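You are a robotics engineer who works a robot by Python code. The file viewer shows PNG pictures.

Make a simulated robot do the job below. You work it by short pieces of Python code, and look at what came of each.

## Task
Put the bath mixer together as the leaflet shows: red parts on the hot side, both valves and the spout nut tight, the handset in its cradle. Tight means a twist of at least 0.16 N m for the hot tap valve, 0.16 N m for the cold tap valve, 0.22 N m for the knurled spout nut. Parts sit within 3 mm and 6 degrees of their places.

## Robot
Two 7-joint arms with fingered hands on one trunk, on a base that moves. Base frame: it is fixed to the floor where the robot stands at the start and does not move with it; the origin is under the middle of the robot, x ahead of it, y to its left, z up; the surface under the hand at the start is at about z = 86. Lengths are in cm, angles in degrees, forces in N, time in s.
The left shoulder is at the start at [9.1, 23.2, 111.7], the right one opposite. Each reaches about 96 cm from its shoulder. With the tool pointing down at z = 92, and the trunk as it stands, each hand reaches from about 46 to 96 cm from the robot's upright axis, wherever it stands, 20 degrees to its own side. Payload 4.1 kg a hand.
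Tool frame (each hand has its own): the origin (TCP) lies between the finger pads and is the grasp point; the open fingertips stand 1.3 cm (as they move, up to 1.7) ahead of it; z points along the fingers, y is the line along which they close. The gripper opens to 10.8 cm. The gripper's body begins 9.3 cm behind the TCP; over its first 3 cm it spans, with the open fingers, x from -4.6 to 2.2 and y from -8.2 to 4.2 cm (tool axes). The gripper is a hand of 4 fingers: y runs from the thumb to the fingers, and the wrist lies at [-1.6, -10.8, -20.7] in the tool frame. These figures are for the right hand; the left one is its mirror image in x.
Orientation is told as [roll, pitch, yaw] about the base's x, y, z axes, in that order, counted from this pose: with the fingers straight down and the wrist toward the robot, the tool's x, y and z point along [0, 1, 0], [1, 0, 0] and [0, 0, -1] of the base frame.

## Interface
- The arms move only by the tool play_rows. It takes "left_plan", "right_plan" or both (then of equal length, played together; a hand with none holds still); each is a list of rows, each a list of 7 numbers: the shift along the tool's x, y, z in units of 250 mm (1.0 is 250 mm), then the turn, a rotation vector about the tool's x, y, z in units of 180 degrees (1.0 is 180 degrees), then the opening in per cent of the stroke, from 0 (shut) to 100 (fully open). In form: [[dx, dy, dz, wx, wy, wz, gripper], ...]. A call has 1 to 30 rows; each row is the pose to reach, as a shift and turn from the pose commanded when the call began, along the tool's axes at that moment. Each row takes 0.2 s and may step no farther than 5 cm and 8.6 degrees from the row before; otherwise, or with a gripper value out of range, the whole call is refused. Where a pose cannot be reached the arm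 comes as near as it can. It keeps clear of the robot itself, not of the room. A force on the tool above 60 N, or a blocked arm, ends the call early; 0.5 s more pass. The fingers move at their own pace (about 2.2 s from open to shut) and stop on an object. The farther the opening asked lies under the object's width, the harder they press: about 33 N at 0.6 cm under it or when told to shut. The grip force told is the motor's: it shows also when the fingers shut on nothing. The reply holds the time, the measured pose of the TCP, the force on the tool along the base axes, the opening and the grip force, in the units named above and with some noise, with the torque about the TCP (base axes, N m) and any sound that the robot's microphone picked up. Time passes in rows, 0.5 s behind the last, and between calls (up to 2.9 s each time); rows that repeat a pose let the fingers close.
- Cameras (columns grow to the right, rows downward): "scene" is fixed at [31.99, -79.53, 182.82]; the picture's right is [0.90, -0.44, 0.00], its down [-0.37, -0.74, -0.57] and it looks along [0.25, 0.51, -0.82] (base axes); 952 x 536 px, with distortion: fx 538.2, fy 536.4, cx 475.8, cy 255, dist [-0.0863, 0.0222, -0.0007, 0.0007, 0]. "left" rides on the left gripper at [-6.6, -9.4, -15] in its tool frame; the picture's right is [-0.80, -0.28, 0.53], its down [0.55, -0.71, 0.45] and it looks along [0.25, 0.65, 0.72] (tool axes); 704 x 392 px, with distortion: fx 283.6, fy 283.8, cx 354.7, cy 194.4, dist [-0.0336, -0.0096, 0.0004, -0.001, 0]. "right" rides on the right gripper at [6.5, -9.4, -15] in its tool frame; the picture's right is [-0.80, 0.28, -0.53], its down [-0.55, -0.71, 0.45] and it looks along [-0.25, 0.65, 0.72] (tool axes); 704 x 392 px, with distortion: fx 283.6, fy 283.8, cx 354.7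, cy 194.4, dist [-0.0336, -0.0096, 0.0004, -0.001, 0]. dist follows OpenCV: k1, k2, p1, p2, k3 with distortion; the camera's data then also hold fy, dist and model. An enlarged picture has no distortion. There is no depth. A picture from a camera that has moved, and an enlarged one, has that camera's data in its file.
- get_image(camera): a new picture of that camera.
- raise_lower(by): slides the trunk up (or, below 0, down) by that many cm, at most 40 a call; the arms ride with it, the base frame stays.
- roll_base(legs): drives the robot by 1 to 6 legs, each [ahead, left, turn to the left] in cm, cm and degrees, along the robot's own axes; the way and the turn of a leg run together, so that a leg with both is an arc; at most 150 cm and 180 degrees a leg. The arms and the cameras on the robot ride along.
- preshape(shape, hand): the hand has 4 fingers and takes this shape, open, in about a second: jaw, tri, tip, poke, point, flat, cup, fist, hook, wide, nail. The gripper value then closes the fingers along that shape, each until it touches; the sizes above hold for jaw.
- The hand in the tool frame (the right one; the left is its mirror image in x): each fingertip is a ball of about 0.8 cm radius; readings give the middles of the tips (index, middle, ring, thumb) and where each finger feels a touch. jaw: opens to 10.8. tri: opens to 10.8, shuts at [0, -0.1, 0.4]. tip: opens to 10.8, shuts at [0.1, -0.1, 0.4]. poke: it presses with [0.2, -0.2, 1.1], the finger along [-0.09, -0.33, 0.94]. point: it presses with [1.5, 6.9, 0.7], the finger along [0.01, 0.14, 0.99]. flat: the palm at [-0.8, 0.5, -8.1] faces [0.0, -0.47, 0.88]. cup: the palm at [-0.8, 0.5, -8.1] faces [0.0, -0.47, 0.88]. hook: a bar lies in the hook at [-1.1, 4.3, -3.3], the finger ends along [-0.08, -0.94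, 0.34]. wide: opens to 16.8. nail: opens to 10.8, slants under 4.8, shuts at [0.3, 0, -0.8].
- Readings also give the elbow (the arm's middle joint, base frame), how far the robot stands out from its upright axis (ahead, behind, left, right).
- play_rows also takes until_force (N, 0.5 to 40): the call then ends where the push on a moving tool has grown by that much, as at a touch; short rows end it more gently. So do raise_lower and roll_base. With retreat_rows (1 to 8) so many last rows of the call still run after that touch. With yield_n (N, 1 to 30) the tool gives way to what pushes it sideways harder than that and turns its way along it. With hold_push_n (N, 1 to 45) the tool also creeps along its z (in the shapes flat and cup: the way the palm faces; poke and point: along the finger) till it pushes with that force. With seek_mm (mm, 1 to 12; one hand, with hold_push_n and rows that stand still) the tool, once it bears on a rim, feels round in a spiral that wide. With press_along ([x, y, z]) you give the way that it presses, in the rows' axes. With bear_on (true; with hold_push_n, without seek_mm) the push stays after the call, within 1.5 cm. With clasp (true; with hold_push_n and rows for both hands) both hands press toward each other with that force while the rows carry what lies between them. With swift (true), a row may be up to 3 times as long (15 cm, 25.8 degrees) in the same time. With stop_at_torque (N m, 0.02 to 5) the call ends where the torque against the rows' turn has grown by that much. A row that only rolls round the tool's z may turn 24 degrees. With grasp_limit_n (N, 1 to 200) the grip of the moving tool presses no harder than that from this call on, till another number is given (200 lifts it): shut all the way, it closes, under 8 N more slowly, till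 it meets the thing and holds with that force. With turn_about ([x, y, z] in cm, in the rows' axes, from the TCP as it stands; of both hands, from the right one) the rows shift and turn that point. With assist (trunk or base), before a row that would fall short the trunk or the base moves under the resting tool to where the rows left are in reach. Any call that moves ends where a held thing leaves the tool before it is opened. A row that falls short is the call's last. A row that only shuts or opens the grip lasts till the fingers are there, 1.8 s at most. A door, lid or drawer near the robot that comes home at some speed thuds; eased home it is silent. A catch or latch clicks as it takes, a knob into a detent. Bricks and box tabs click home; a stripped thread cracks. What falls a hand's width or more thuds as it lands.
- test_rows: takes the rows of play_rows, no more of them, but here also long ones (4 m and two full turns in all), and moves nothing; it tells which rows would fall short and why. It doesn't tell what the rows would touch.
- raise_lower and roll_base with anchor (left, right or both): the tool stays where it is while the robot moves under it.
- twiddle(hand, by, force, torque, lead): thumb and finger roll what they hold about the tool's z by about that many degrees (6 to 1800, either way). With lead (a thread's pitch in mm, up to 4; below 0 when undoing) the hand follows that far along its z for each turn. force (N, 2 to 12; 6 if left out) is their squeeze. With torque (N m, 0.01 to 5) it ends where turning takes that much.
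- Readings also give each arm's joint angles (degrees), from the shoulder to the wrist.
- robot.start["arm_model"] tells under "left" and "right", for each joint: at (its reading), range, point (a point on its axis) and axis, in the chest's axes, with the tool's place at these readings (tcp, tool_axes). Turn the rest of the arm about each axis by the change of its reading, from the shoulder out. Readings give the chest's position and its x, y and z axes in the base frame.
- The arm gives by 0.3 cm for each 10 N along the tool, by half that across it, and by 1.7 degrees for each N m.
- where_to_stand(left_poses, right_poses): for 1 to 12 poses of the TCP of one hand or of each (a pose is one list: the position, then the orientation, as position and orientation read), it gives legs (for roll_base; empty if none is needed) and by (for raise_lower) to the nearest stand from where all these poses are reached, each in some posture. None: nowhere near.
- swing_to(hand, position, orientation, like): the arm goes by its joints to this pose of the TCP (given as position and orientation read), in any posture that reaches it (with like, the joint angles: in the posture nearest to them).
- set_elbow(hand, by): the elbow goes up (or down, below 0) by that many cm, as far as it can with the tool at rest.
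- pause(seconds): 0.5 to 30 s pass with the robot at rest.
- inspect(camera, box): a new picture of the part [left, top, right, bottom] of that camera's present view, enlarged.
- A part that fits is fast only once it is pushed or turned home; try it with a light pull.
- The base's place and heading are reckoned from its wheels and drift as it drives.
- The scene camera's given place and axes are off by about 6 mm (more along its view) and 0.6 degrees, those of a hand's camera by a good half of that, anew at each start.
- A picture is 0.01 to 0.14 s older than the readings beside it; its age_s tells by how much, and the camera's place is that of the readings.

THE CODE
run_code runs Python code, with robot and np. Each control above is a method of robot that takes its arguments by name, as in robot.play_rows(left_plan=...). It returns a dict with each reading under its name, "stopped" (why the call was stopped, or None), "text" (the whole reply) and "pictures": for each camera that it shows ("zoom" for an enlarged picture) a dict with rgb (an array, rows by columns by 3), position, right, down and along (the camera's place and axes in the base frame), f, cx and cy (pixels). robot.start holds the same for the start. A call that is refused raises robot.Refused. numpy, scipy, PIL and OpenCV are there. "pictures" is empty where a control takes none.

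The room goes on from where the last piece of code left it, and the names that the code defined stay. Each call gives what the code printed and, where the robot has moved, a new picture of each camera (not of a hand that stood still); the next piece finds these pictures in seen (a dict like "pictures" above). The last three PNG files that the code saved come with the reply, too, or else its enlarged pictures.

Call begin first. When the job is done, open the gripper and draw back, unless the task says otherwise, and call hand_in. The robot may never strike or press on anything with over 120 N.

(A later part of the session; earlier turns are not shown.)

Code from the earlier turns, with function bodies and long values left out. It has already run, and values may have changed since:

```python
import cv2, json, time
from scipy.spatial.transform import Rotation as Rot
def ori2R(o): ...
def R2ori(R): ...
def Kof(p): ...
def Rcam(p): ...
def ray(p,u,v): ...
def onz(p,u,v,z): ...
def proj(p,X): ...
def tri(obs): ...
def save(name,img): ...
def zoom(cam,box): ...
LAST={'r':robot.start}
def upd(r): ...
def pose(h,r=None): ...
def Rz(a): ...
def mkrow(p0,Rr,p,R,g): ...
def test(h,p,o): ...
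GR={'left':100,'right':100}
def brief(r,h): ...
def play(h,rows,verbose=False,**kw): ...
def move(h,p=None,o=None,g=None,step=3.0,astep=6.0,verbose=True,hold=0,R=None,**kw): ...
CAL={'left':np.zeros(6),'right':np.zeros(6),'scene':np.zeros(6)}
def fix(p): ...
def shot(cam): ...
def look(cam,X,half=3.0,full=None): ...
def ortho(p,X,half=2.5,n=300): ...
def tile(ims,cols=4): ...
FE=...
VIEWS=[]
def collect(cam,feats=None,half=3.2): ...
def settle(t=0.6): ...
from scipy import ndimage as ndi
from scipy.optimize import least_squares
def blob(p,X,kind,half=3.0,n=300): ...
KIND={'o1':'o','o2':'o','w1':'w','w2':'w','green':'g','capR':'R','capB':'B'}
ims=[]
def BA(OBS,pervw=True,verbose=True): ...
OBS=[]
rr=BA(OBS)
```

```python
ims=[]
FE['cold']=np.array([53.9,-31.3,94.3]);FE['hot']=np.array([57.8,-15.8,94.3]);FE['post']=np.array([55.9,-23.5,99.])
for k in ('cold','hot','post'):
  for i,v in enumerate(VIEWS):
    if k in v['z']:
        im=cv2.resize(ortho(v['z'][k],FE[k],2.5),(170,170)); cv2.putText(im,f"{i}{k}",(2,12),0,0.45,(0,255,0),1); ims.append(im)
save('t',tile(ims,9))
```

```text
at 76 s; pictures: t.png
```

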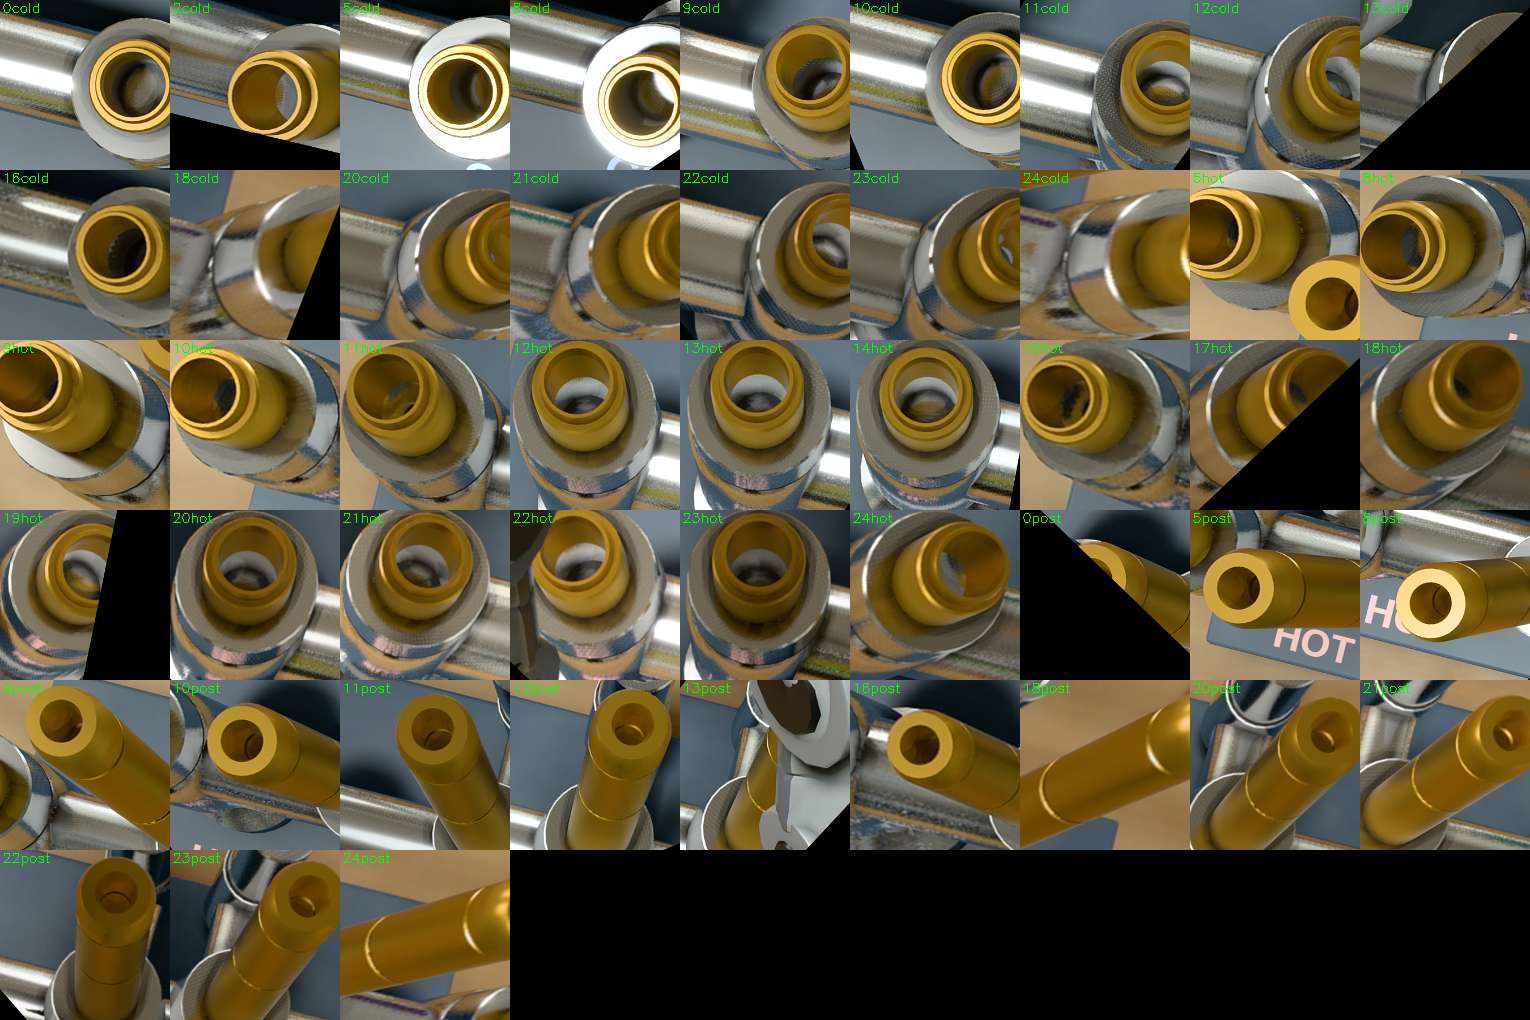

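```python
def ouv(p,X,half,n,cx,cy):
    return proj(p,[X[0]-(cy+0.5-n/2)*2*half/n,X[1]-(cx+0.5-n/2)*2*half/n,X[2]])
def man(k,l): return tri([(VIEWS[i]['z'][k],*ouv(VIEWS[i]['z'][k],FE[k],2.5,170,cx,cy)) for i,cx,cy in l])
a=man('cold',[(0,131,85),(2,95,96),(9,127,64),(16,114,78)]);b=man('hot',[(12,71,38),(10,36,53),(16,42,55),(21,82,46),(24,121,56)]);c=man('post',[(5,48,77),(8,70,93),(9,61,41),(12,122,43),(22,116,41),(20,138,51)])
print(a,b,c); FE['cold'],FE['hot'],FE['post']=a[0],b[0],c[0]
def edges(p,X,half,n):
    im=ortho(p,X,half,n); g=np.log(cv2.GaussianBlur(im,(0,0),1.2).astype(np.float32)+20)
    gx=cv2.Sobel(g,cv2.CV_32F,1,0); gy=cv2.Sobel(g,cv2.CV_32F,0,1)
    bad=cv2.dilate((im.sum(2)==0).astype(np.uint8),np.ones((9,9),np.uint8))>0; gx[bad]=0; gy[bad]=0
    return im,gx,gy
def circ(p,X,radii,search=0.3,half=None,n=360,scale=(0.97,1.03),arc=None,cap=0.35):
    """best centre of concentric horizontal circles; gives the ray's pixel"""
    half=half or max(radii)*scale[1]+search+0.25; im,gx,gy=edges(p,X,half,n); k=n/(2*half)
    th=np.linspace(0,2*np.pi,120,endpoint=False) if arc is None else np.radians(np.linspace(arc[0],arc[1],90))
    cs,sn=np.cos(th).astype(np.float32),np.sin(th).astype(np.float32)
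    def score(cx,cy,s):
        t=0
        for r in radii:
            mx=(cx[:,None]+r*s*k*cs).astype(np.float32);my=(cy[:,None]+r*s*k*sn).astype(np.float32)
            e=cv2.remap(gx,mx,my,cv2.INTER_LINEAR)*cs[None,:,None]+cv2.remap(gy,mx,my,cv2.INTER_LINEAR)*sn[None,:,None]
            t=t+np.sqrt(np.minimum(np.linalg.norm(e,axis=2),cap*4)).mean(1)
        return t/len(radii)
    c=np.array([n/2-.5,n/2-.5]);sb=np.mean(scale)
    for rng,st,ss in ((search*k,1.5,np.arange(scale[0],scale[1]+1e-6,0.015)),(2,0.25,None)):
        g=np.arange(-rng,rng+1e-6,st); CX,CY=[a.ravel() for a in np.meshgrid(c[0]+g,c[1]+g)]
        if ss is None: ss=sb+np.arange(-.012,.0121,.004) if scale[0]!=scale[1] else [sb]
        S=np.array([score(CX,CY,s) for s in ss]); j,i=np.unravel_index(S.argmax(),S.shape); c=np.array([CX[i],CY[i]]); sb=ss[j]
    im=im.copy()
    for r in radii:
        for t in th[::3]: cv2.circle(im,(int(round(c[0]+r*sb*k*np.cos(t))),int(round(c[1]+r*sb*k*np.sin(t)))),1,(255,0,255),-1)
    Xc=np.array([X[0]-(c[1]+.5-n/2)/k,X[1]-(c[0]+.5-n/2)/k,X[2]])
    return dict(X=Xc,uv=proj(p,Xc),s=sb,score=S.max(),im=im,p=p)
def radprof(p,X,half=2.6,n=520):
    im,gx,gy=edges(p,X,half,n);k=n/(2*half);th=np.linspace(0,2*np.pi,180,endpoint=False);rs=np.arange(0.1,half,0.01)
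    mx=(n/2-.5+rs[:,None]*k*np.cos(th)).astype(np.float32);my=(n/2-.5+rs[:,None]*k*np.sin(th)).astype(np.float32)
    e=np.sqrt(np.linalg.norm(cv2.remap(gx,mx,my,1)*np.cos(th)[None,:,None]+cv2.remap(gy,mx,my,1)*np.sin(th)[None,:,None],axis=2)).mean(1)
    from scipy.signal import find_peaks
    pk,_=find_peaks(e,prominence=0.05); return [(round(rs[i],2),round(float(e[i]),2)) for i in pk]
def grid(im,half,step=0.5):
    im=im.copy();n=im.shape[0];k=n/(2*half)
    for t in np.arange(-np.floor(half/step)*step,half,step):
        x=int(n/2+t*k); col=(255,0,0) if abs(t)<1e-6 else (0,255,255)
        cv2.line(im,(x,n//2-5),(x,n//2+5),col,1); cv2.line(im,(n//2-5,x),(n//2+5,x),col,1)
    return im
save('t',tile([grid(ortho(VIEWS[i]['z'][k],FE[k],2.5,500),2.5) for i,k in [(0,'cold'),(2,'cold'),(14,'hot'),(10,'hot'),(8,'post'),(16,'post')]],3))
```

```text
(array([ 53.68, -33.05,  95.9 ]), [0.04, 0.09, 0.05, 0.03]) (array([ 58.24, -15.58,  95.68]), [0.08, 0.08, 0.02, 0.18, 0.18]) (array([ 55.97, -24.27, 100.73]), [0.05, 0.16, 0.06, 0.03, 0.15, 0.1])
at 76 s; pictures: t.png
```

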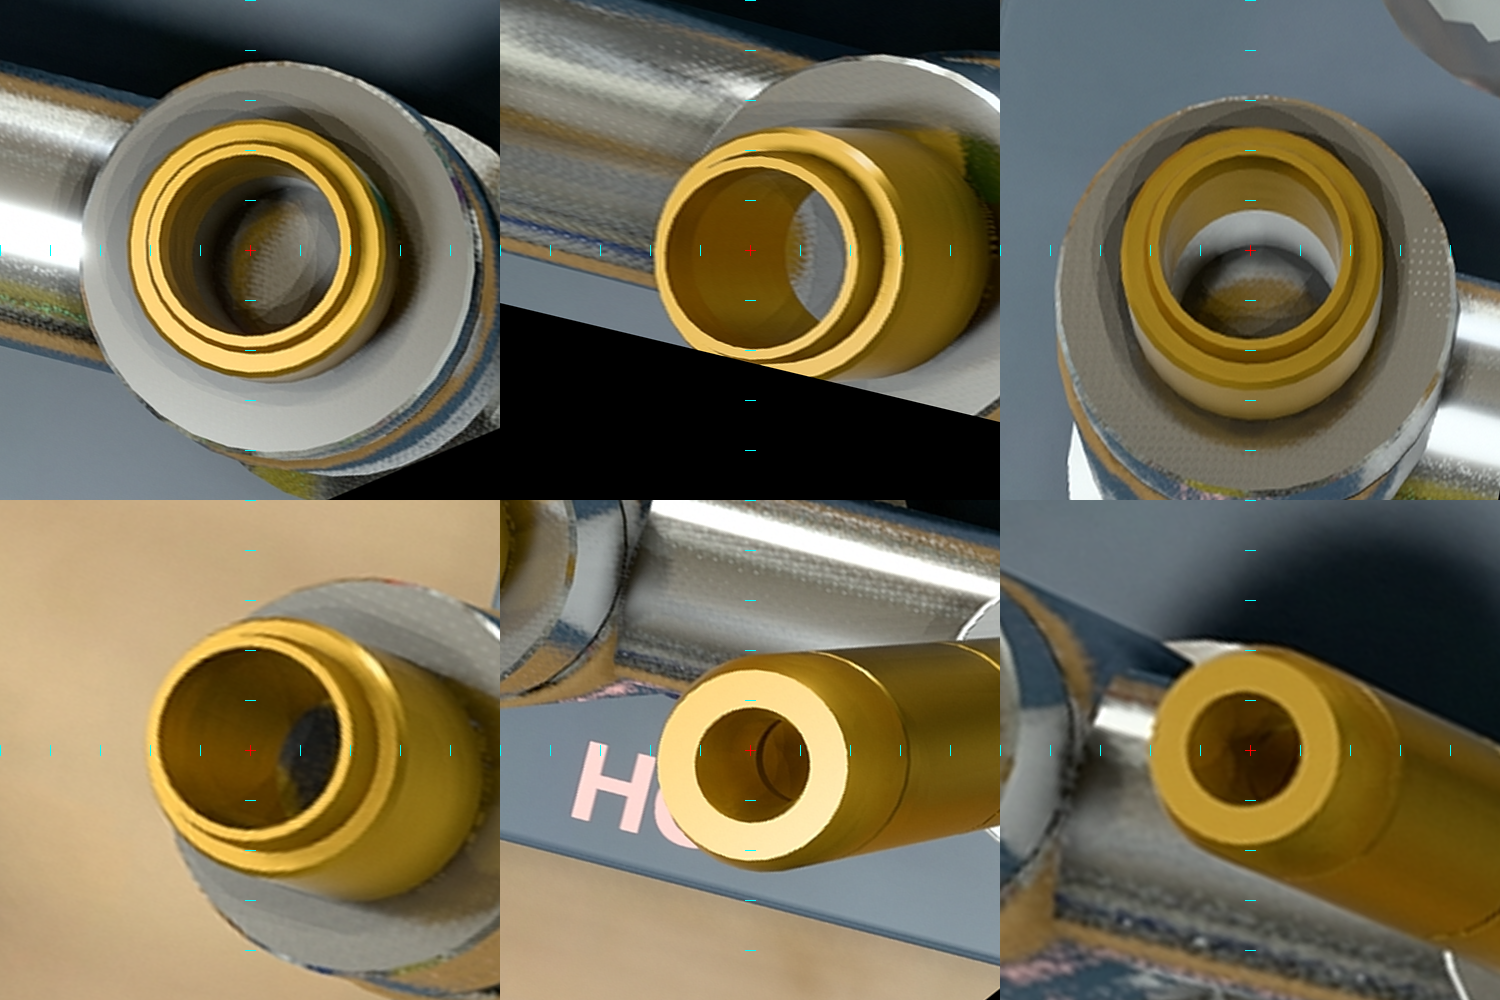

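```python
RAD={'cold':[0.91,1.03],'hot':[0.91,1.03],'post':[0.57,0.95]}
good={'cold':[0,2,5,8,9,10,11,12,16,20,21,22,23],'hot':[5,8,9,10,11,12,13,14,16,18,20,21,22,23,24],'post':[5,8,9,10,11,12,16,20,21,22,23]}
OB2=[];ims=[]
for k in good:
    for i in good[k]:
        p=VIEWS[i]['z'][k]; c=circ(p,FE[k],RAD[k],0.3,scale=(0.985,1.015))
        im=cv2.resize(c['im'],(150,150),interpolation=cv2.INTER_AREA); cv2.putText(im,f"{i} {c['s']:.3f}",(2,12),0,0.45,(0,255,0),1); ims.append(im)
        OB2.append((i,k,p,c['uv']))
save('t',tile(ims,10))
rr=BA(OBS+OB2)
print(' '.join(f"{o[0]}{o[1]}:{np.linalg.norm(r):.2f}" for o,r in zip(OB2,rr[len(OBS):])))
print(np.linalg.norm(FE['hot']-FE['cold']),np.degrees(np.arctan2(*(FE['hot']-FE['cold'])[[0,1]])),(FE['hot']+FE['cold'])/2)
for i,k in [(1,'o2'),(7,'o1'),(1,'w1'),(1,'green')]: print(k,radprof(VIEWS[i]['z'][k],blob(VIEWS[i]['z'][k],FE[k],KIND[k])[0]['X']))
```

```text
left [-0.31 -0.19 -0.06 -0.14  0.03 -0.07] [0.06 0.06 0.07 0.07 0.07 0.06]
right [-0.   -0.18  0.17 -0.04  0.31 -0.02] [0.06 0.06 0.06 0.08 0.06 0.05]
scene [-0.05 -0.05 -0.52  0.48 -0.27  0.14] [0.2  0.21 0.13 0.11 0.1  0.07]
capB [ 39.38 -57.24  88.71] [0.06 0.04 0.17]
capR [57.02 12.47 88.81] [0.06 0.08 0.13]
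cold [ 53.79 -33.02  95.83] [0.03 0.03 0.08]
green [ 62.71 -50.76  89.57] [0.04 0.04 0.09]
hot [ 58.21 -15.55  95.82] [0.03 0.04 0.08]
o1 [ 71.52 -33.76  87.19] [0.04 0.04 0.08]
o2 [ 58.78 -50.47  87.2 ] [0.04 0.04 0.09]
post [ 56.   -24.27 100.78] [0.03 0.03 0.08]
w1 [ 65.88 -45.82  87.43] [0.04 0.04 0.09]
w2 [ 71.35 -61.89  87.44] [0.05 0.05 0.1 ]
rms raw 0.062094278744851225 rms fit 0.008880521172549645
0cold:0.03 2cold:0.24 5cold:0.07 8cold:0.12 9cold:0.04 10cold:0.13 11cold:0.11 12cold:0.03 16cold:0.00 20cold:0.12 21cold:0.06 22cold:0.10 23cold:0.07 5hot:0.10 8hot:0.11 9hot:0.04 10hot:0.11 11hot:0.14 12hot:0.04 13hot:0.09 14hot:0.04 16hot:0.00 18hot:0.01 20hot:0.11 21hot:0.07 22hot:0.09 23hot:0.07 24hot:0.07 5post:0.07 8post:0.11 9post:0.04 10post:0.12 11post:0.11 12post:0.03 16post:0.01 20post:0.12 21post:0.07 22post:0.09 23post:0.07
18.025828613811065 14.200866305391303 [ 56.   -24.28  95.83]
o2 [(np.float64(1.09), 1.52), (np.float64(1.54), 1.57)]
o1 [(np.float64(1.08), 1.51), (np.float64(1.36), 0.4), (np.float64(1.54), 1.52)]
w1 [(np.float64(1.05), 0.78), (np.float64(1.14), 1.71), (np.float64(1.82), 1.54)]
green [(np.float64(0.24), 0.45), (np.float64(0.47), 0.86), (np.float64(0.54), 1.0), (np.float64(0.72), 0.25), (np.float64(1.11), 0.29), (np.float64(1.31), 0.86)]
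at 76 s; pictures: t.png
```

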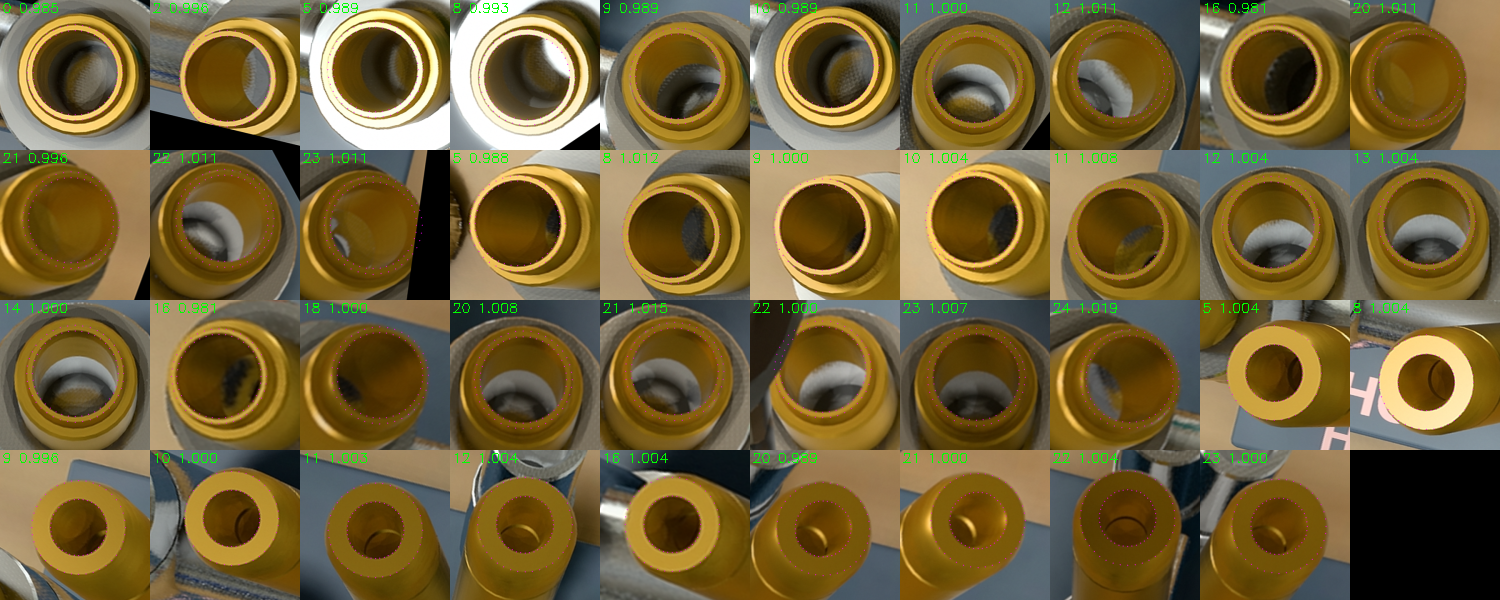

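```python
ZT=87.05
r=move('right',[55,-50,112],[0,0,0],verbose=False)
r=move('right',[68,-36,104],[0,0,20]); print(r['right_joint angles'],r['right_elbow'])
r=robot.preshape(shape='nail',hand='right'); LAST['r']=r; print(brief(r,'right'),r['right_fingertips'])
def grip(h,g,n=1,verbose=True,**kw):
    GR[h]=g; r=play(h,[[0,0,0,0,0,0,g]]*n,**kw)
    if verbose: print(brief(r,h),r[h+'_fingertips'])
    return r
ims=[]
for g in (45,38,28,15,0):
    r=grip('right',g,3)
    if g in(38,0):
        P,R=pose('right'); ims.append(cv2.resize(look('scene',P+[0,0,3],6)['rgb'],(704,392))); ims.append(shot('right')['rgb'])
save('t',tile(ims,2))
```

```text
t=80.5 right p=[ 67.52 -36.06 104.38] o=[0.0, -0.4, 20.0] F=[0.5, 0.4, 0.1] M=[-0.01, 0.03, -0.03] w=10.76 gf=0.1 | right joints allow a turn about the tool's z of: [60.0, -40.0]
[-56.3, 138.9, 57.6, 97.2, 110.9, -39.5, 16.7] [24.63, -50.34, 130.7]
t=81.4 right p=[ 67.77 -35.98 104.2 ] o=[0.0, -0.4, 20.0] F=[-0.1, 0.4, 0.6] M=[-0.02, -0.03, 0.03] w=10.05 gf=0.0 [[0.04, 6.13, 0.33], [-0.93, -0.33, -4.52], [-2.63, -0.71, -5.72], [-0.76, -6.13, 0.14]]
t=83.5 right p=[ 67.77 -35.98 104.2 ] o=[0.0, -0.4, 20.0] F=[0.03, 0.15, -0.05] M=[0.0, -0.02, -0.04] w=4.7 gf=0.0 | right joints allow a turn about the tool's z of: [60.0, -40.0] [[0.02, 3.18, -0.73], [-0.91, -0.32, -5.13], [-2.71, -0.69, -6.0], [-0.22, -3.24, -0.9]]
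t=84.5 right p=[ 67.77 -35.98 104.2 ] o=[0.0, -0.4, 20.0] F=[-0.05, 0.0, -0.05] M=[0.01, -0.02, 0.02] w=4.21 gf=0.1 | right joints allow a turn about the tool's z of: [60.0, -40.0] [[0.09, 2.87, -0.83], [-0.99, -0.44, -4.99], [-2.75, -0.79, -5.92], [-0.12, -2.88, -0.92]]
t=85.9 right p=[ 67.77 -35.98 104.2 ] o=[0.0, -0.4, 20.0] F=[-0.2, 0.0, -0.14] M=[0.01, -0.01, 0.03] w=3.0 gf=0.0 | right joints allow a turn about the tool's z of: [60.0, -40.0] [[0.08, 2.26, -0.72], [-0.91, -0.38, -5.07], [-2.68, -0.8, -6.0], [0.02, -2.45, -0.96]]
t=87.1 right p=[ 67.77 -35.98 104.2 ] o=[0.0, -0.4, 20.0] F=[0.28, 0.31, -0.2] M=[-0.01, -0.01, 0.01] w=1.53 gf=0.3 | right joints allow a turn about the tool's z of: [60.0, -40.0] [[0.22, 1.66, -0.72], [-0.9, -0.35, -4.99], [-2.71, -0.67, -5.9], [0.07, -1.59, -0.83]]
t=88.6 right p=[ 67.77 -35.98 104.2 ] o=[0.0, -0.4, 20.0] F=[-0.1, -0.11, -0.06] M=[0.01, -0.01, 0.0] w=0.0 gf=33.6 | right joints allow a turn about the tool's z of: [60.0, -40.0] [[0.43, 0.47, -0.77], [-0.91, -0.37, -5.71], [-2.71, -0.78, -6.54], [0.28, -0.42, -1.02]]
at 89 s; pictures: scene, right, t.png
```

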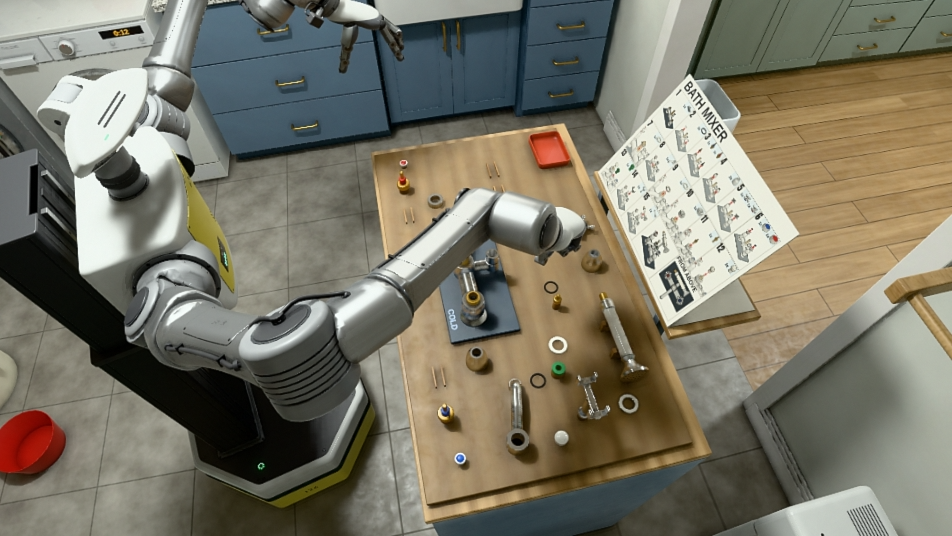

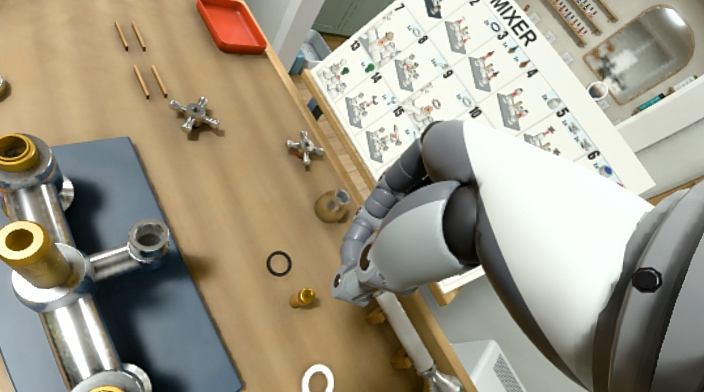

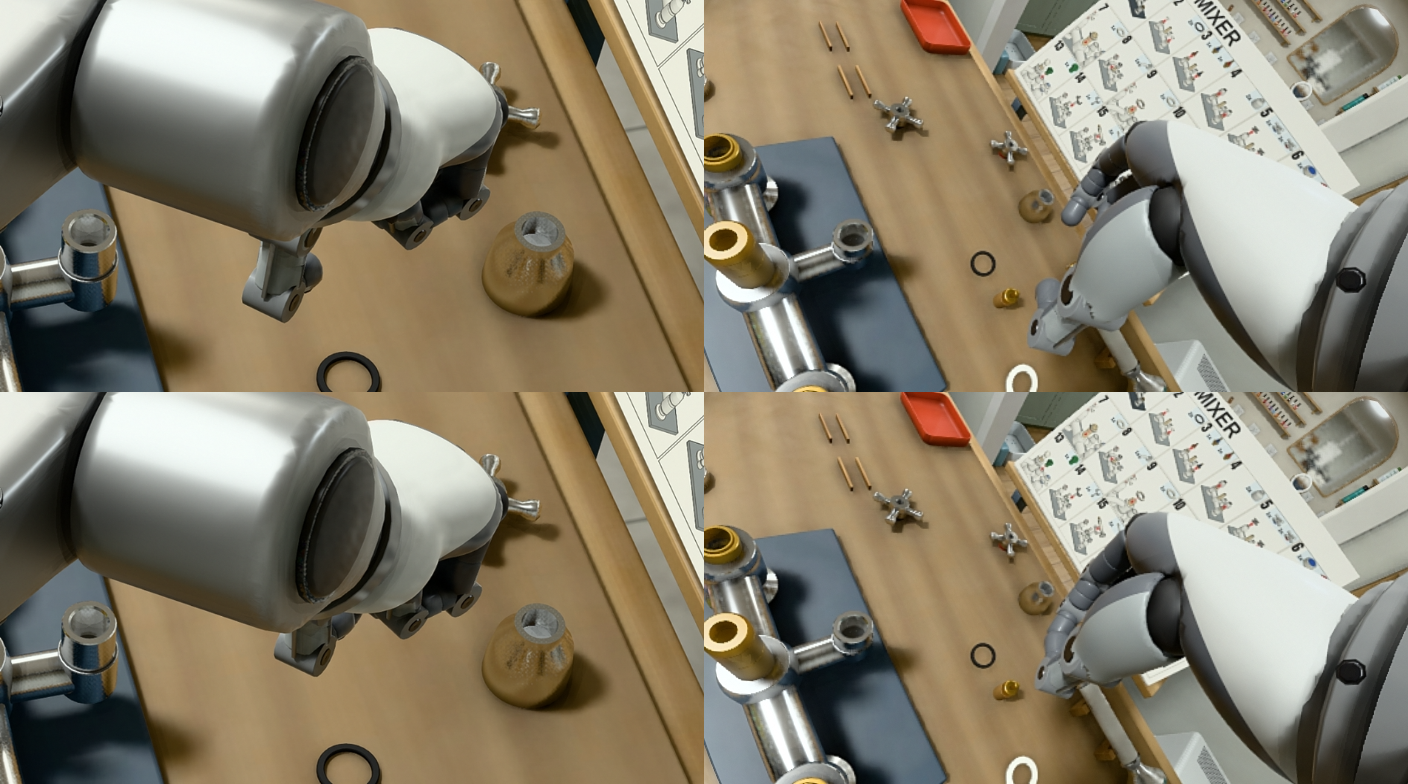

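```python
grip('right',38,3,verbose=False)
r=move('right',[62,-44,114],[0,0,0]); print(r['right_joint angles'],r['right_elbow'])
r=robot.set_elbow(hand='right',by=-20); LAST['r']=r; print(brief(r,'right'),r['right_joint angles'],r['right_elbow'])
```

```text
t=91.5 right p=[ 62.02 -44.25 113.99] o=[0.0, 0.0, 0.1] F=[0.1, 0.8, -0.3] M=[0.02, 0.03, 0.0] w=4.04 gf=0.0 | right joints allow a turn about the tool's z of: [90.0, -80.0]
[-41.1, 128.2, 54.4, 100.5, 102.9, -57.7, 34.2] [17.66, -53.8, 131.15]
t=92.6 right p=[ 62.05 -44.27 113.96] o=[0.1, 0.0, 0.0] F=[-0.4, 0.5, -0.5] M=[-0.01, 0.01, 0.01] w=4.04 gf=0.0 | right hand out of reach, approached as far as the arm can: row 1 [-63.3, 125.4, 81.7, 100.1, 95.6, -65.2, 35.7] [18.69, -55.54, 127.57]
at 93 s; pictures: scene, right
```

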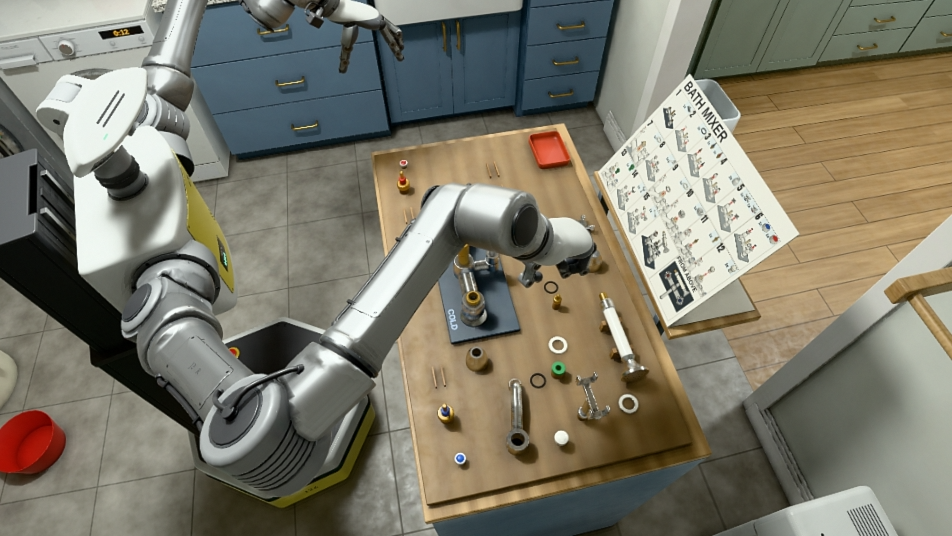

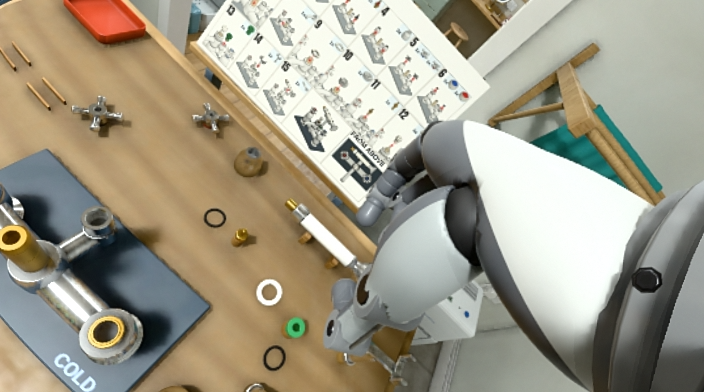

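```python
RLIKE=[42.8, 85.1, -15.8, 115.8, 77.3, -83.5, 39.5]
r=robot.swing_to(hand='right',position=[60,-45,115],orientation=[0,0,0],like=RLIKE); LAST['r']=r
print(brief(r,'right'),r['right_joint angles'],r['right_elbow'],r['chest position'])
```

```text
t=96.9 right p=[ 60.02 -45.04 115.03] o=[0.1, -0.1, 0.0] F=[0.6, 0.3, -0.1] M=[-0.01, 0.03, -0.01] w=4.04 gf=0.0 [57.8, 83.8, -18.2, 109.0, 82.2, -93.4, 37.0] [23.93, -58.81, 115.38] [0.38, -0.1, 109.68]
at 97 s; pictures: scene, right
```

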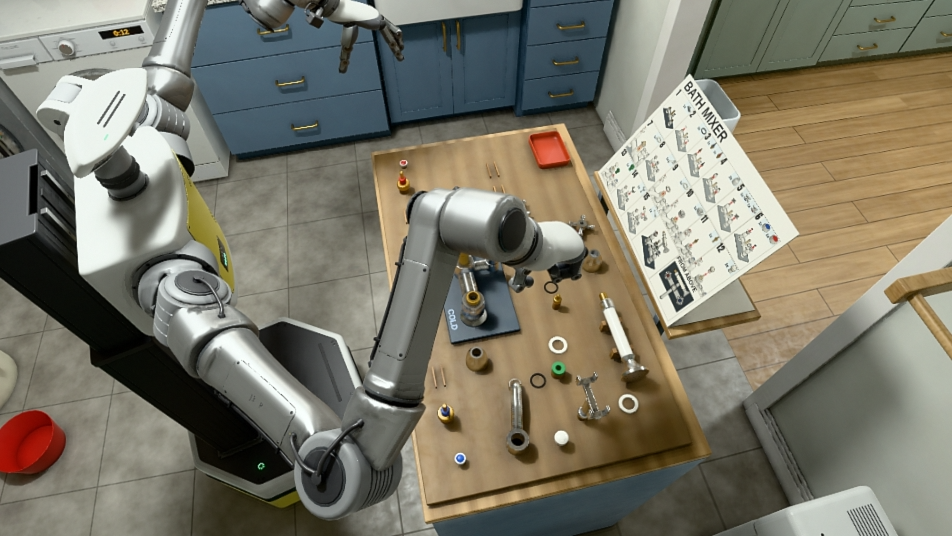

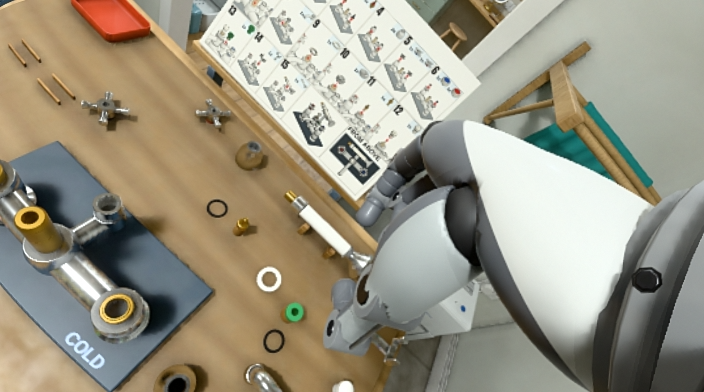

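```python
CT={}
for h in ('left','right'):
    f=shot(h); P,R=pose(h); CT[h]=(R.T@(f['position']-P),R.T@Rcam(f)); print(h,CT[h][0]); print(CT[h][1].T)
def obs_pose(h,C,X,pix=(500,200),roll=0):
    """tool pose that puts the camera at C with X at pixel pix; roll 0: tool x level"""
    C=np.array(C,float);d=np.array(X,float)-C;d/=np.linalg.norm(d)
    a=CT[h][1]@np.array([(pix[0]-354.7)/283.6,(pix[1]-194.4)/283.8,1]);a/=np.linalg.norm(a)
    up_t=np.cross(a,[1,0,0]);up_t/=np.linalg.norm(up_t)
    up=np.array([0,0,1.])-d*d[2];up/=np.linalg.norm(up)
    A=np.array([a,up_t,np.cross(a,up_t)]).T;B=np.array([d,up,np.cross(d,up)]).T
    R=Rot.from_rotvec(d*np.radians(roll)).as_matrix()@B@A.T
    return C-R@CT[h][0],R
AM=robot.start['arm_model']
def fk(h,q,r=None):
    r=r or LAST['r']; m=AM[h]; R=np.eye(3); t=np.zeros(3); pts=[]
    for j in range(7):
        pt=R@np.array(m['point'][j])+t; ax=R@np.array(m['axis'][j]); ax/=np.linalg.norm(ax); pts.append(pt)
        Q=Rot.from_rotvec(ax*np.radians(q[j]-m['at'][j])).as_matrix(); R=Q@R; t=Q@(t-pt)+pt
    A=np.array(r['chest axes']); c=np.array(r['chest position'])
    return A.T@(R@np.array(m['tcp'])+t)+c, A.T@R@np.array(m['tool_axes']).T, np.array(pts)@A+c
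print(fk('right',LAST['r']['right_joint angles'])[:2])
for C,pix,roll in [([58,10,106],(500,200),0),([58,10,106],(480,100),0),([50,8,106],(480,100),0),([50,8,104],(500,200),-45),([50,8,104],(500,200),45)]:
    P,R=obs_pose('left',C,[56,-26,97],pix,roll); print(C,pix,roll,P,R2ori(R),'wrist',P+R@[1.6,-10.8,-20.7],test('left',P,R2ori(R)))
```

```text
left [ -6.26  -9.09 -15.25]
[[-0.8  -0.28  0.53]
 [ 0.55 -0.71  0.45]
 [ 0.25  0.65  0.72]]
right [  6.74  -9.14 -15.07]
[[-0.8   0.28 -0.54]
 [-0.55 -0.71  0.45]
 [-0.25  0.65  0.72]]
(array([ 59.62, -44.7 , 115.31]), array([[ 0.  ,  1.  ,  0.01],
       [ 1.  , -0.  ,  0.  ],
       [ 0.  ,  0.01, -1.  ]]))
[58, 10, 106] (500, 200) 0 [ 65.59  -7.03 103.37] [  2.83 -50.01 -88.04] wrist [ 65.39  15.82 108.44] every row is in reach
[58, 10, 106] (480, 100) 0 [67.59 -4.41 98.59] [  4.12 -33.08 -81.45] wrist [ 64.67  15.76 110.09] every row is in reach
[50, 8, 106] (480, 100) 0 [62.61 -3.76 98.45] [  4.26 -32.5  -68.34] wrist [ 55.18  15.09 110.16] every row is in reach
[50, 8, 104] (500, 200) -45 [59.63 -5.93 95.79] [-49.58 -29.75 -28.87] wrist [ 54.23  16.23 101.02] every row is in reach
[50, 8, 104] (500, 200) 45 [ 58.01  -8.65 107.6 ] [  60.72  -35.16 -126.65] wrist [ 53.38  14.06 110.8 ] every row is in reach
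at 97 s; pictures: scene
```

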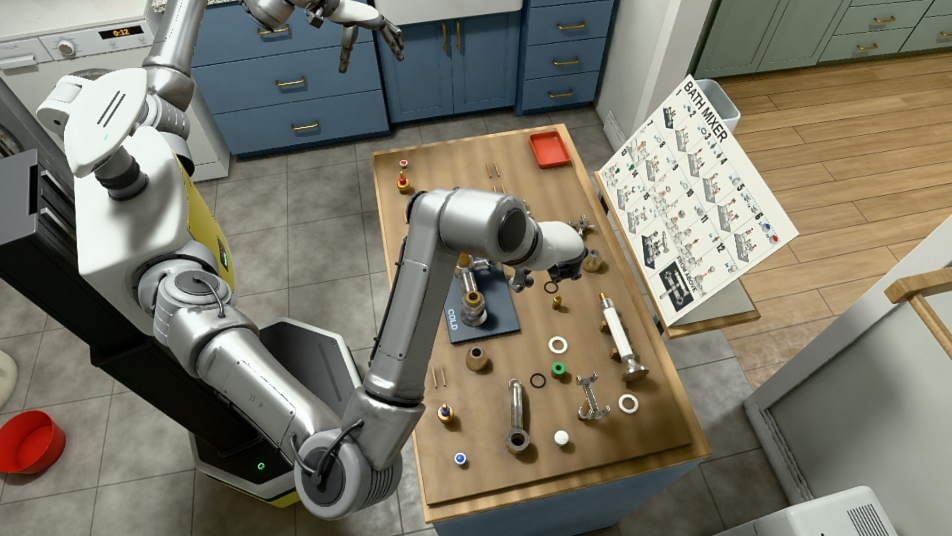

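```python
r=robot.preshape(shape='fist',hand='left'); LAST['r']=r; print(brief(r,'left'),r['left_fingertips'])
P,R=obs_pose('left',[57,12,105],[57,-26,97],(480,200),0)
r=move('left',P+[0,0,8],R=R); r=move('left',P,R=R); print(r['left_joint angles'],r['left_elbow'])
r=move('right',[71.5,-33.8,100],[0,0,0]); settle()
P,R=pose('right'); save('a',look('left',P+[0,0,2],5)['rgb'])
```

```text
t=98.5 left p=[ 54.9   17.88 114.95] o=[-0.3, -0.1, -0.2] F=[-0.3, -0.4, 0.0] M=[-0.02, 0.01, 0.0] w=0.0 gf=0.1 [[-1.02, 1.77, -1.78], [1.01, -0.82, -5.41], [2.69, -0.96, -6.29], [-1.0, 2.59, -3.0]]
t=102.6 left p=[ 64.85  -4.69 110.24] o=[1.5, -50.1, -86.2] F=[-0.3, -0.6, -0.2] M=[-0.01, 0.02, -0.01] w=0.0 gf=0.1 | left joints allow a turn about the tool's z of: [160.0, -20.0]
t=103.7 left p=[ 64.73  -5.06 102.5 ] o=[1.4, -50.2, -86.6] F=[-0.5, -1.2, -0.3] M=[-0.02, -0.02, -0.02] w=0.0 gf=0.1 | left joints allow a turn about the tool's z of: [150.0, -20.0]
[60.1, 42.4, -39.4, 99.3, 124.3, -36.8, -45.9] [41.08, 42.06, 100.21]
t=105.7 right p=[ 71.53 -33.75  99.92] o=[-0.3, 0.4, 0.0] F=[0.2, 0.2, -0.2] M=[-0.04, -0.02, -0.01] w=4.04 gf=0.1 | right joints allow a turn about the tool's z of: [150.0, -110.0]
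at 106 s; pictures: scene, right, left, a.png
```

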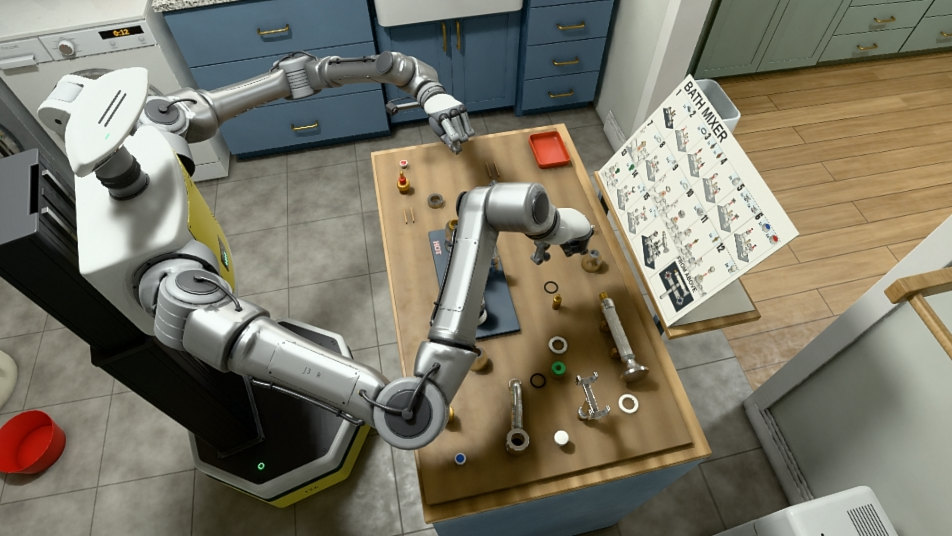

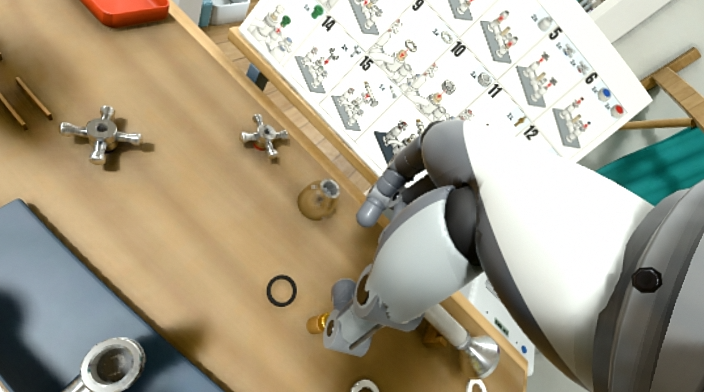

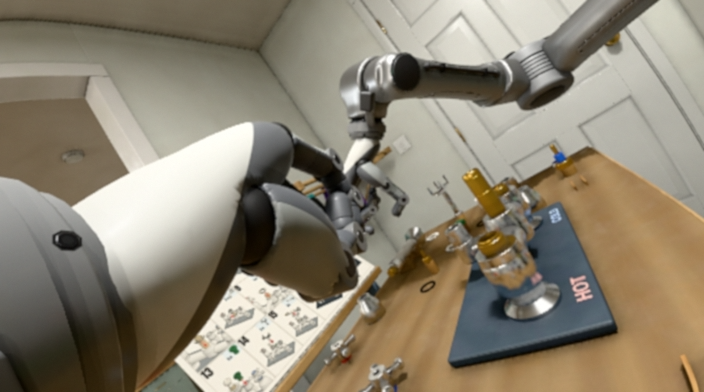

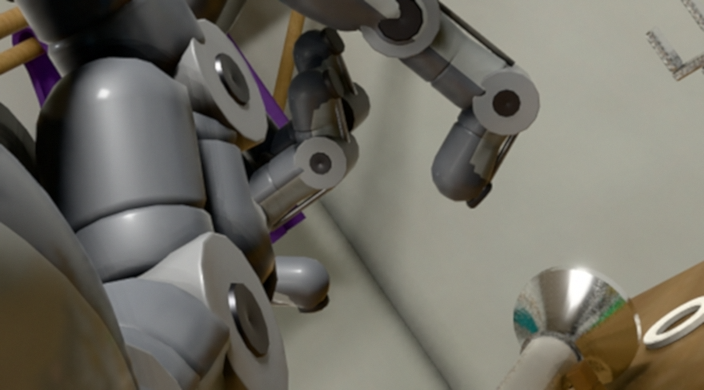

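```python
def side(p,X,half=3.0,n=420,ex=None,lines=True,ey=None):
    X=np.array(X,float)
    if ex is None:
        d=X-p['position']; ex=np.array([d[1],-d[0],0]); 
    ex=np.array(ex,float)/np.linalg.norm(ex); ey=np.array([0,0,1.]) if ey is None else np.array(ey,float)
    g=(np.arange(n)+0.5-n/2)*2*half/n
    P=X+g[None,:,None]*ex-g[:,None,None]*ey
    uv=proj(p,P.reshape(-1,3)).reshape(n,n,2).astype(np.float32)
    im=cv2.remap(p['rgb'],uv[...,0],uv[...,1],cv2.INTER_CUBIC)
    return grid(im,half) if lines else im
r=move('right',[60,-36,104],[0,0,0]); settle()
ims=[]
for sh,gs in (('nail',(38,28,10)),('tip',(38,28,10))):
    if sh=='tip': LAST['r']=robot.preshape(shape='tip',hand='right')
    for g in gs:
        r=grip('right',g,3,verbose=False); print(sh,g,r['right_grip_width'],r['right_fingertips'])
        P,R=pose('right'); ims.append(side(look('left',P+[0,0,1],6),P,5,500,ex=-R[:,1]))
save('t',tile(ims,3))
```

```text
t=107.7 right p=[ 60.13 -36.07 103.87] o=[-0.3, -0.1, 0.0] F=[-0.6, 0.2, -0.7] M=[0.01, 0.02, 0.01] w=4.04 gf=0.0 | right joints allow a turn about the tool's z of: [150.0, -210.0]
nail 38 4.04 [[0.22, 2.75, -0.78], [-1.03, -0.39, -4.98], [-2.71, -0.76, -6.06], [-0.14, -3.0, -0.94]]
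nail 28 3.02 [[0.23, 2.15, -0.82], [-0.88, -0.44, -5.1], [-2.69, -0.67, -5.88], [-0.02, -2.37, -0.89]]
nail 10 1.16 [[0.27, 1.25, -0.83], [-0.98, -0.39, -5.07], [-2.67, -0.67, -5.98], [0.08, -1.4, -0.94]]
tip 38 4.12 [[0.01, 2.83, 0.44], [-0.84, -0.42, -5.13], [-2.67, -0.82, -5.96], [-0.24, -2.86, 0.25]]
tip 28 2.98 [[0.01, 2.2, 0.44], [-0.84, -0.42, -5.13], [-2.74, -0.78, -5.96], [-0.08, -2.35, 0.33]]
tip 10 0.89 [[0.11, 1.24, 0.41], [-0.97, -0.41, -4.97], [-2.68, -0.73, -5.99], [-0.05, -1.42, 0.43]]
at 118 s; pictures: scene, right, t.png
```

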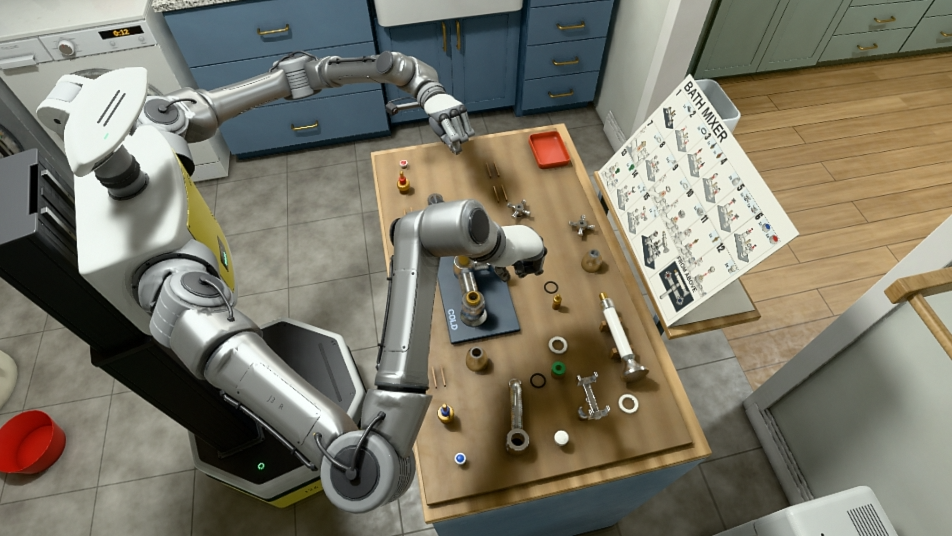

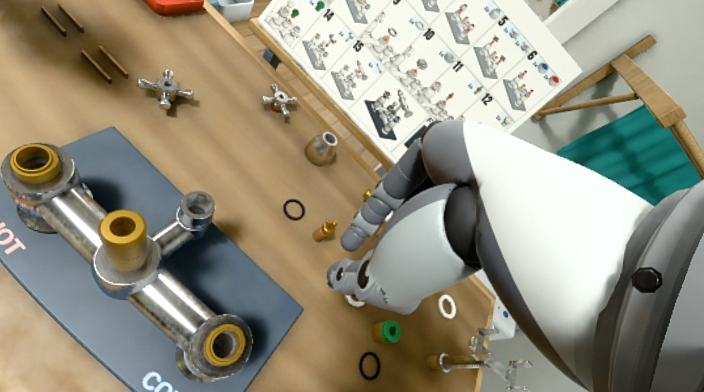

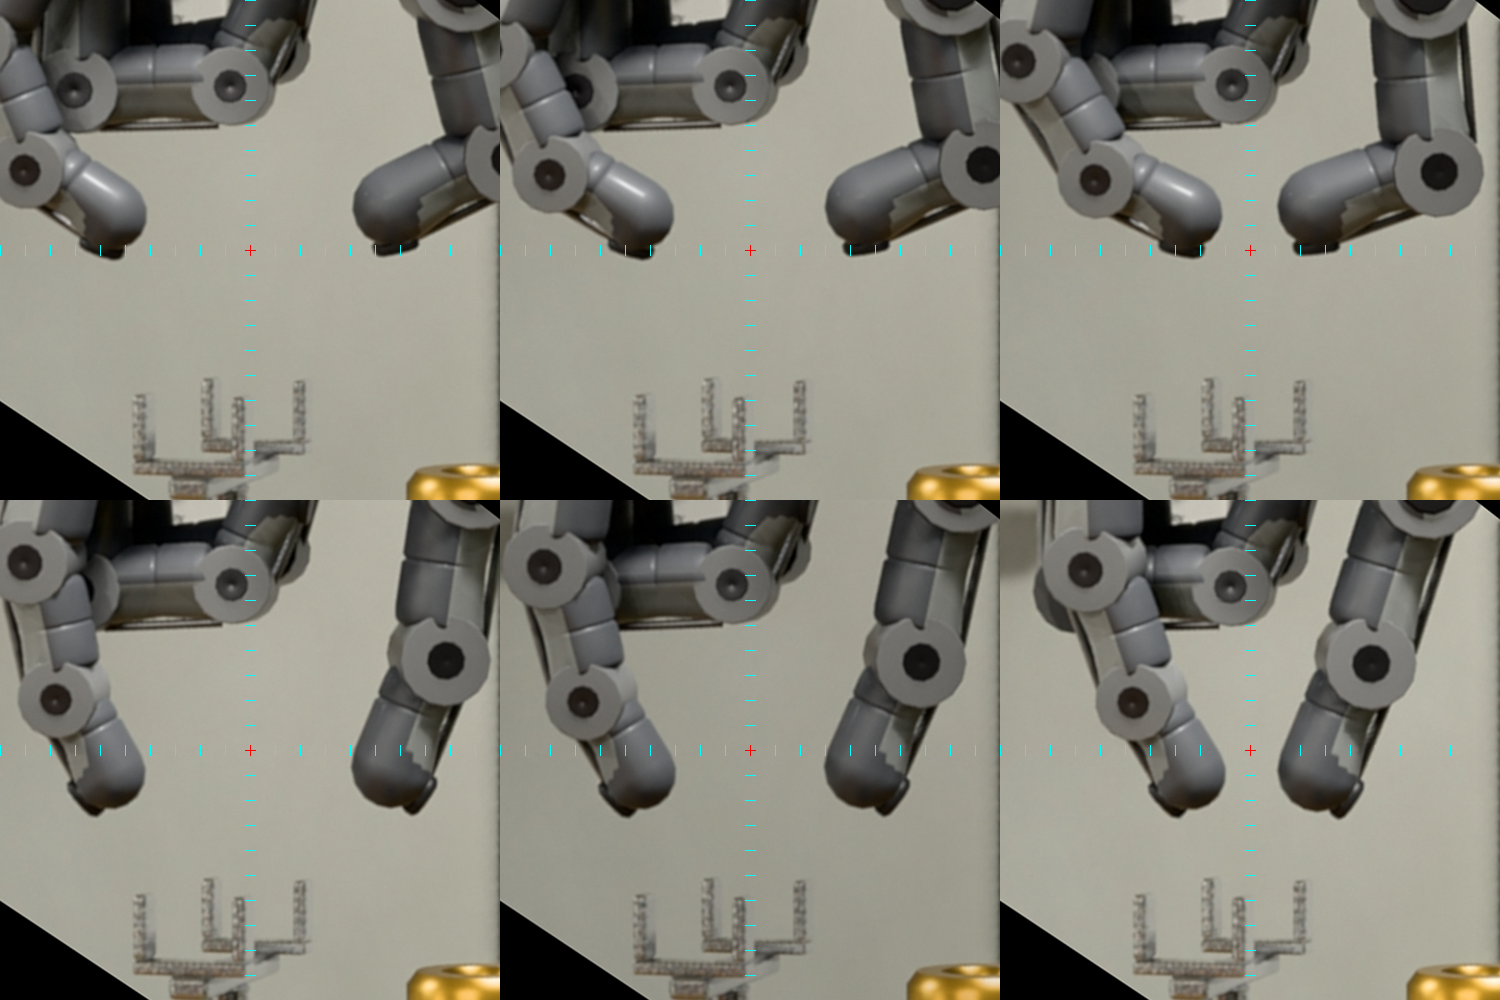

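```python
LAST['r']=robot.preshape(shape='nail',hand='right'); grip('right',38,3,verbose=False)
r=move('right',[66,-40,101],[0,0,20]); settle()
FE['pin']=np.array([70.3,-38.0,90.])
zs=[look(c,FE['pin'],4) for c in ('right','left')]
zs.append(VIEWS[16]['z']['o1'])
save('t',tile([side(z,FE['pin'],3.5,490) for z in zs],3))
```

```text
t=123.2 right p=[ 65.82 -39.96 101.05] o=[0.2, -0.3, 20.3] F=[0.7, 0.3, 1.4] M=[0.03, -0.01, 0.01] w=4.06 gf=0.2 | right joints allow a turn about the tool's z of: [180.0, -110.0]
at 124 s; pictures: scene, right, t.png
```

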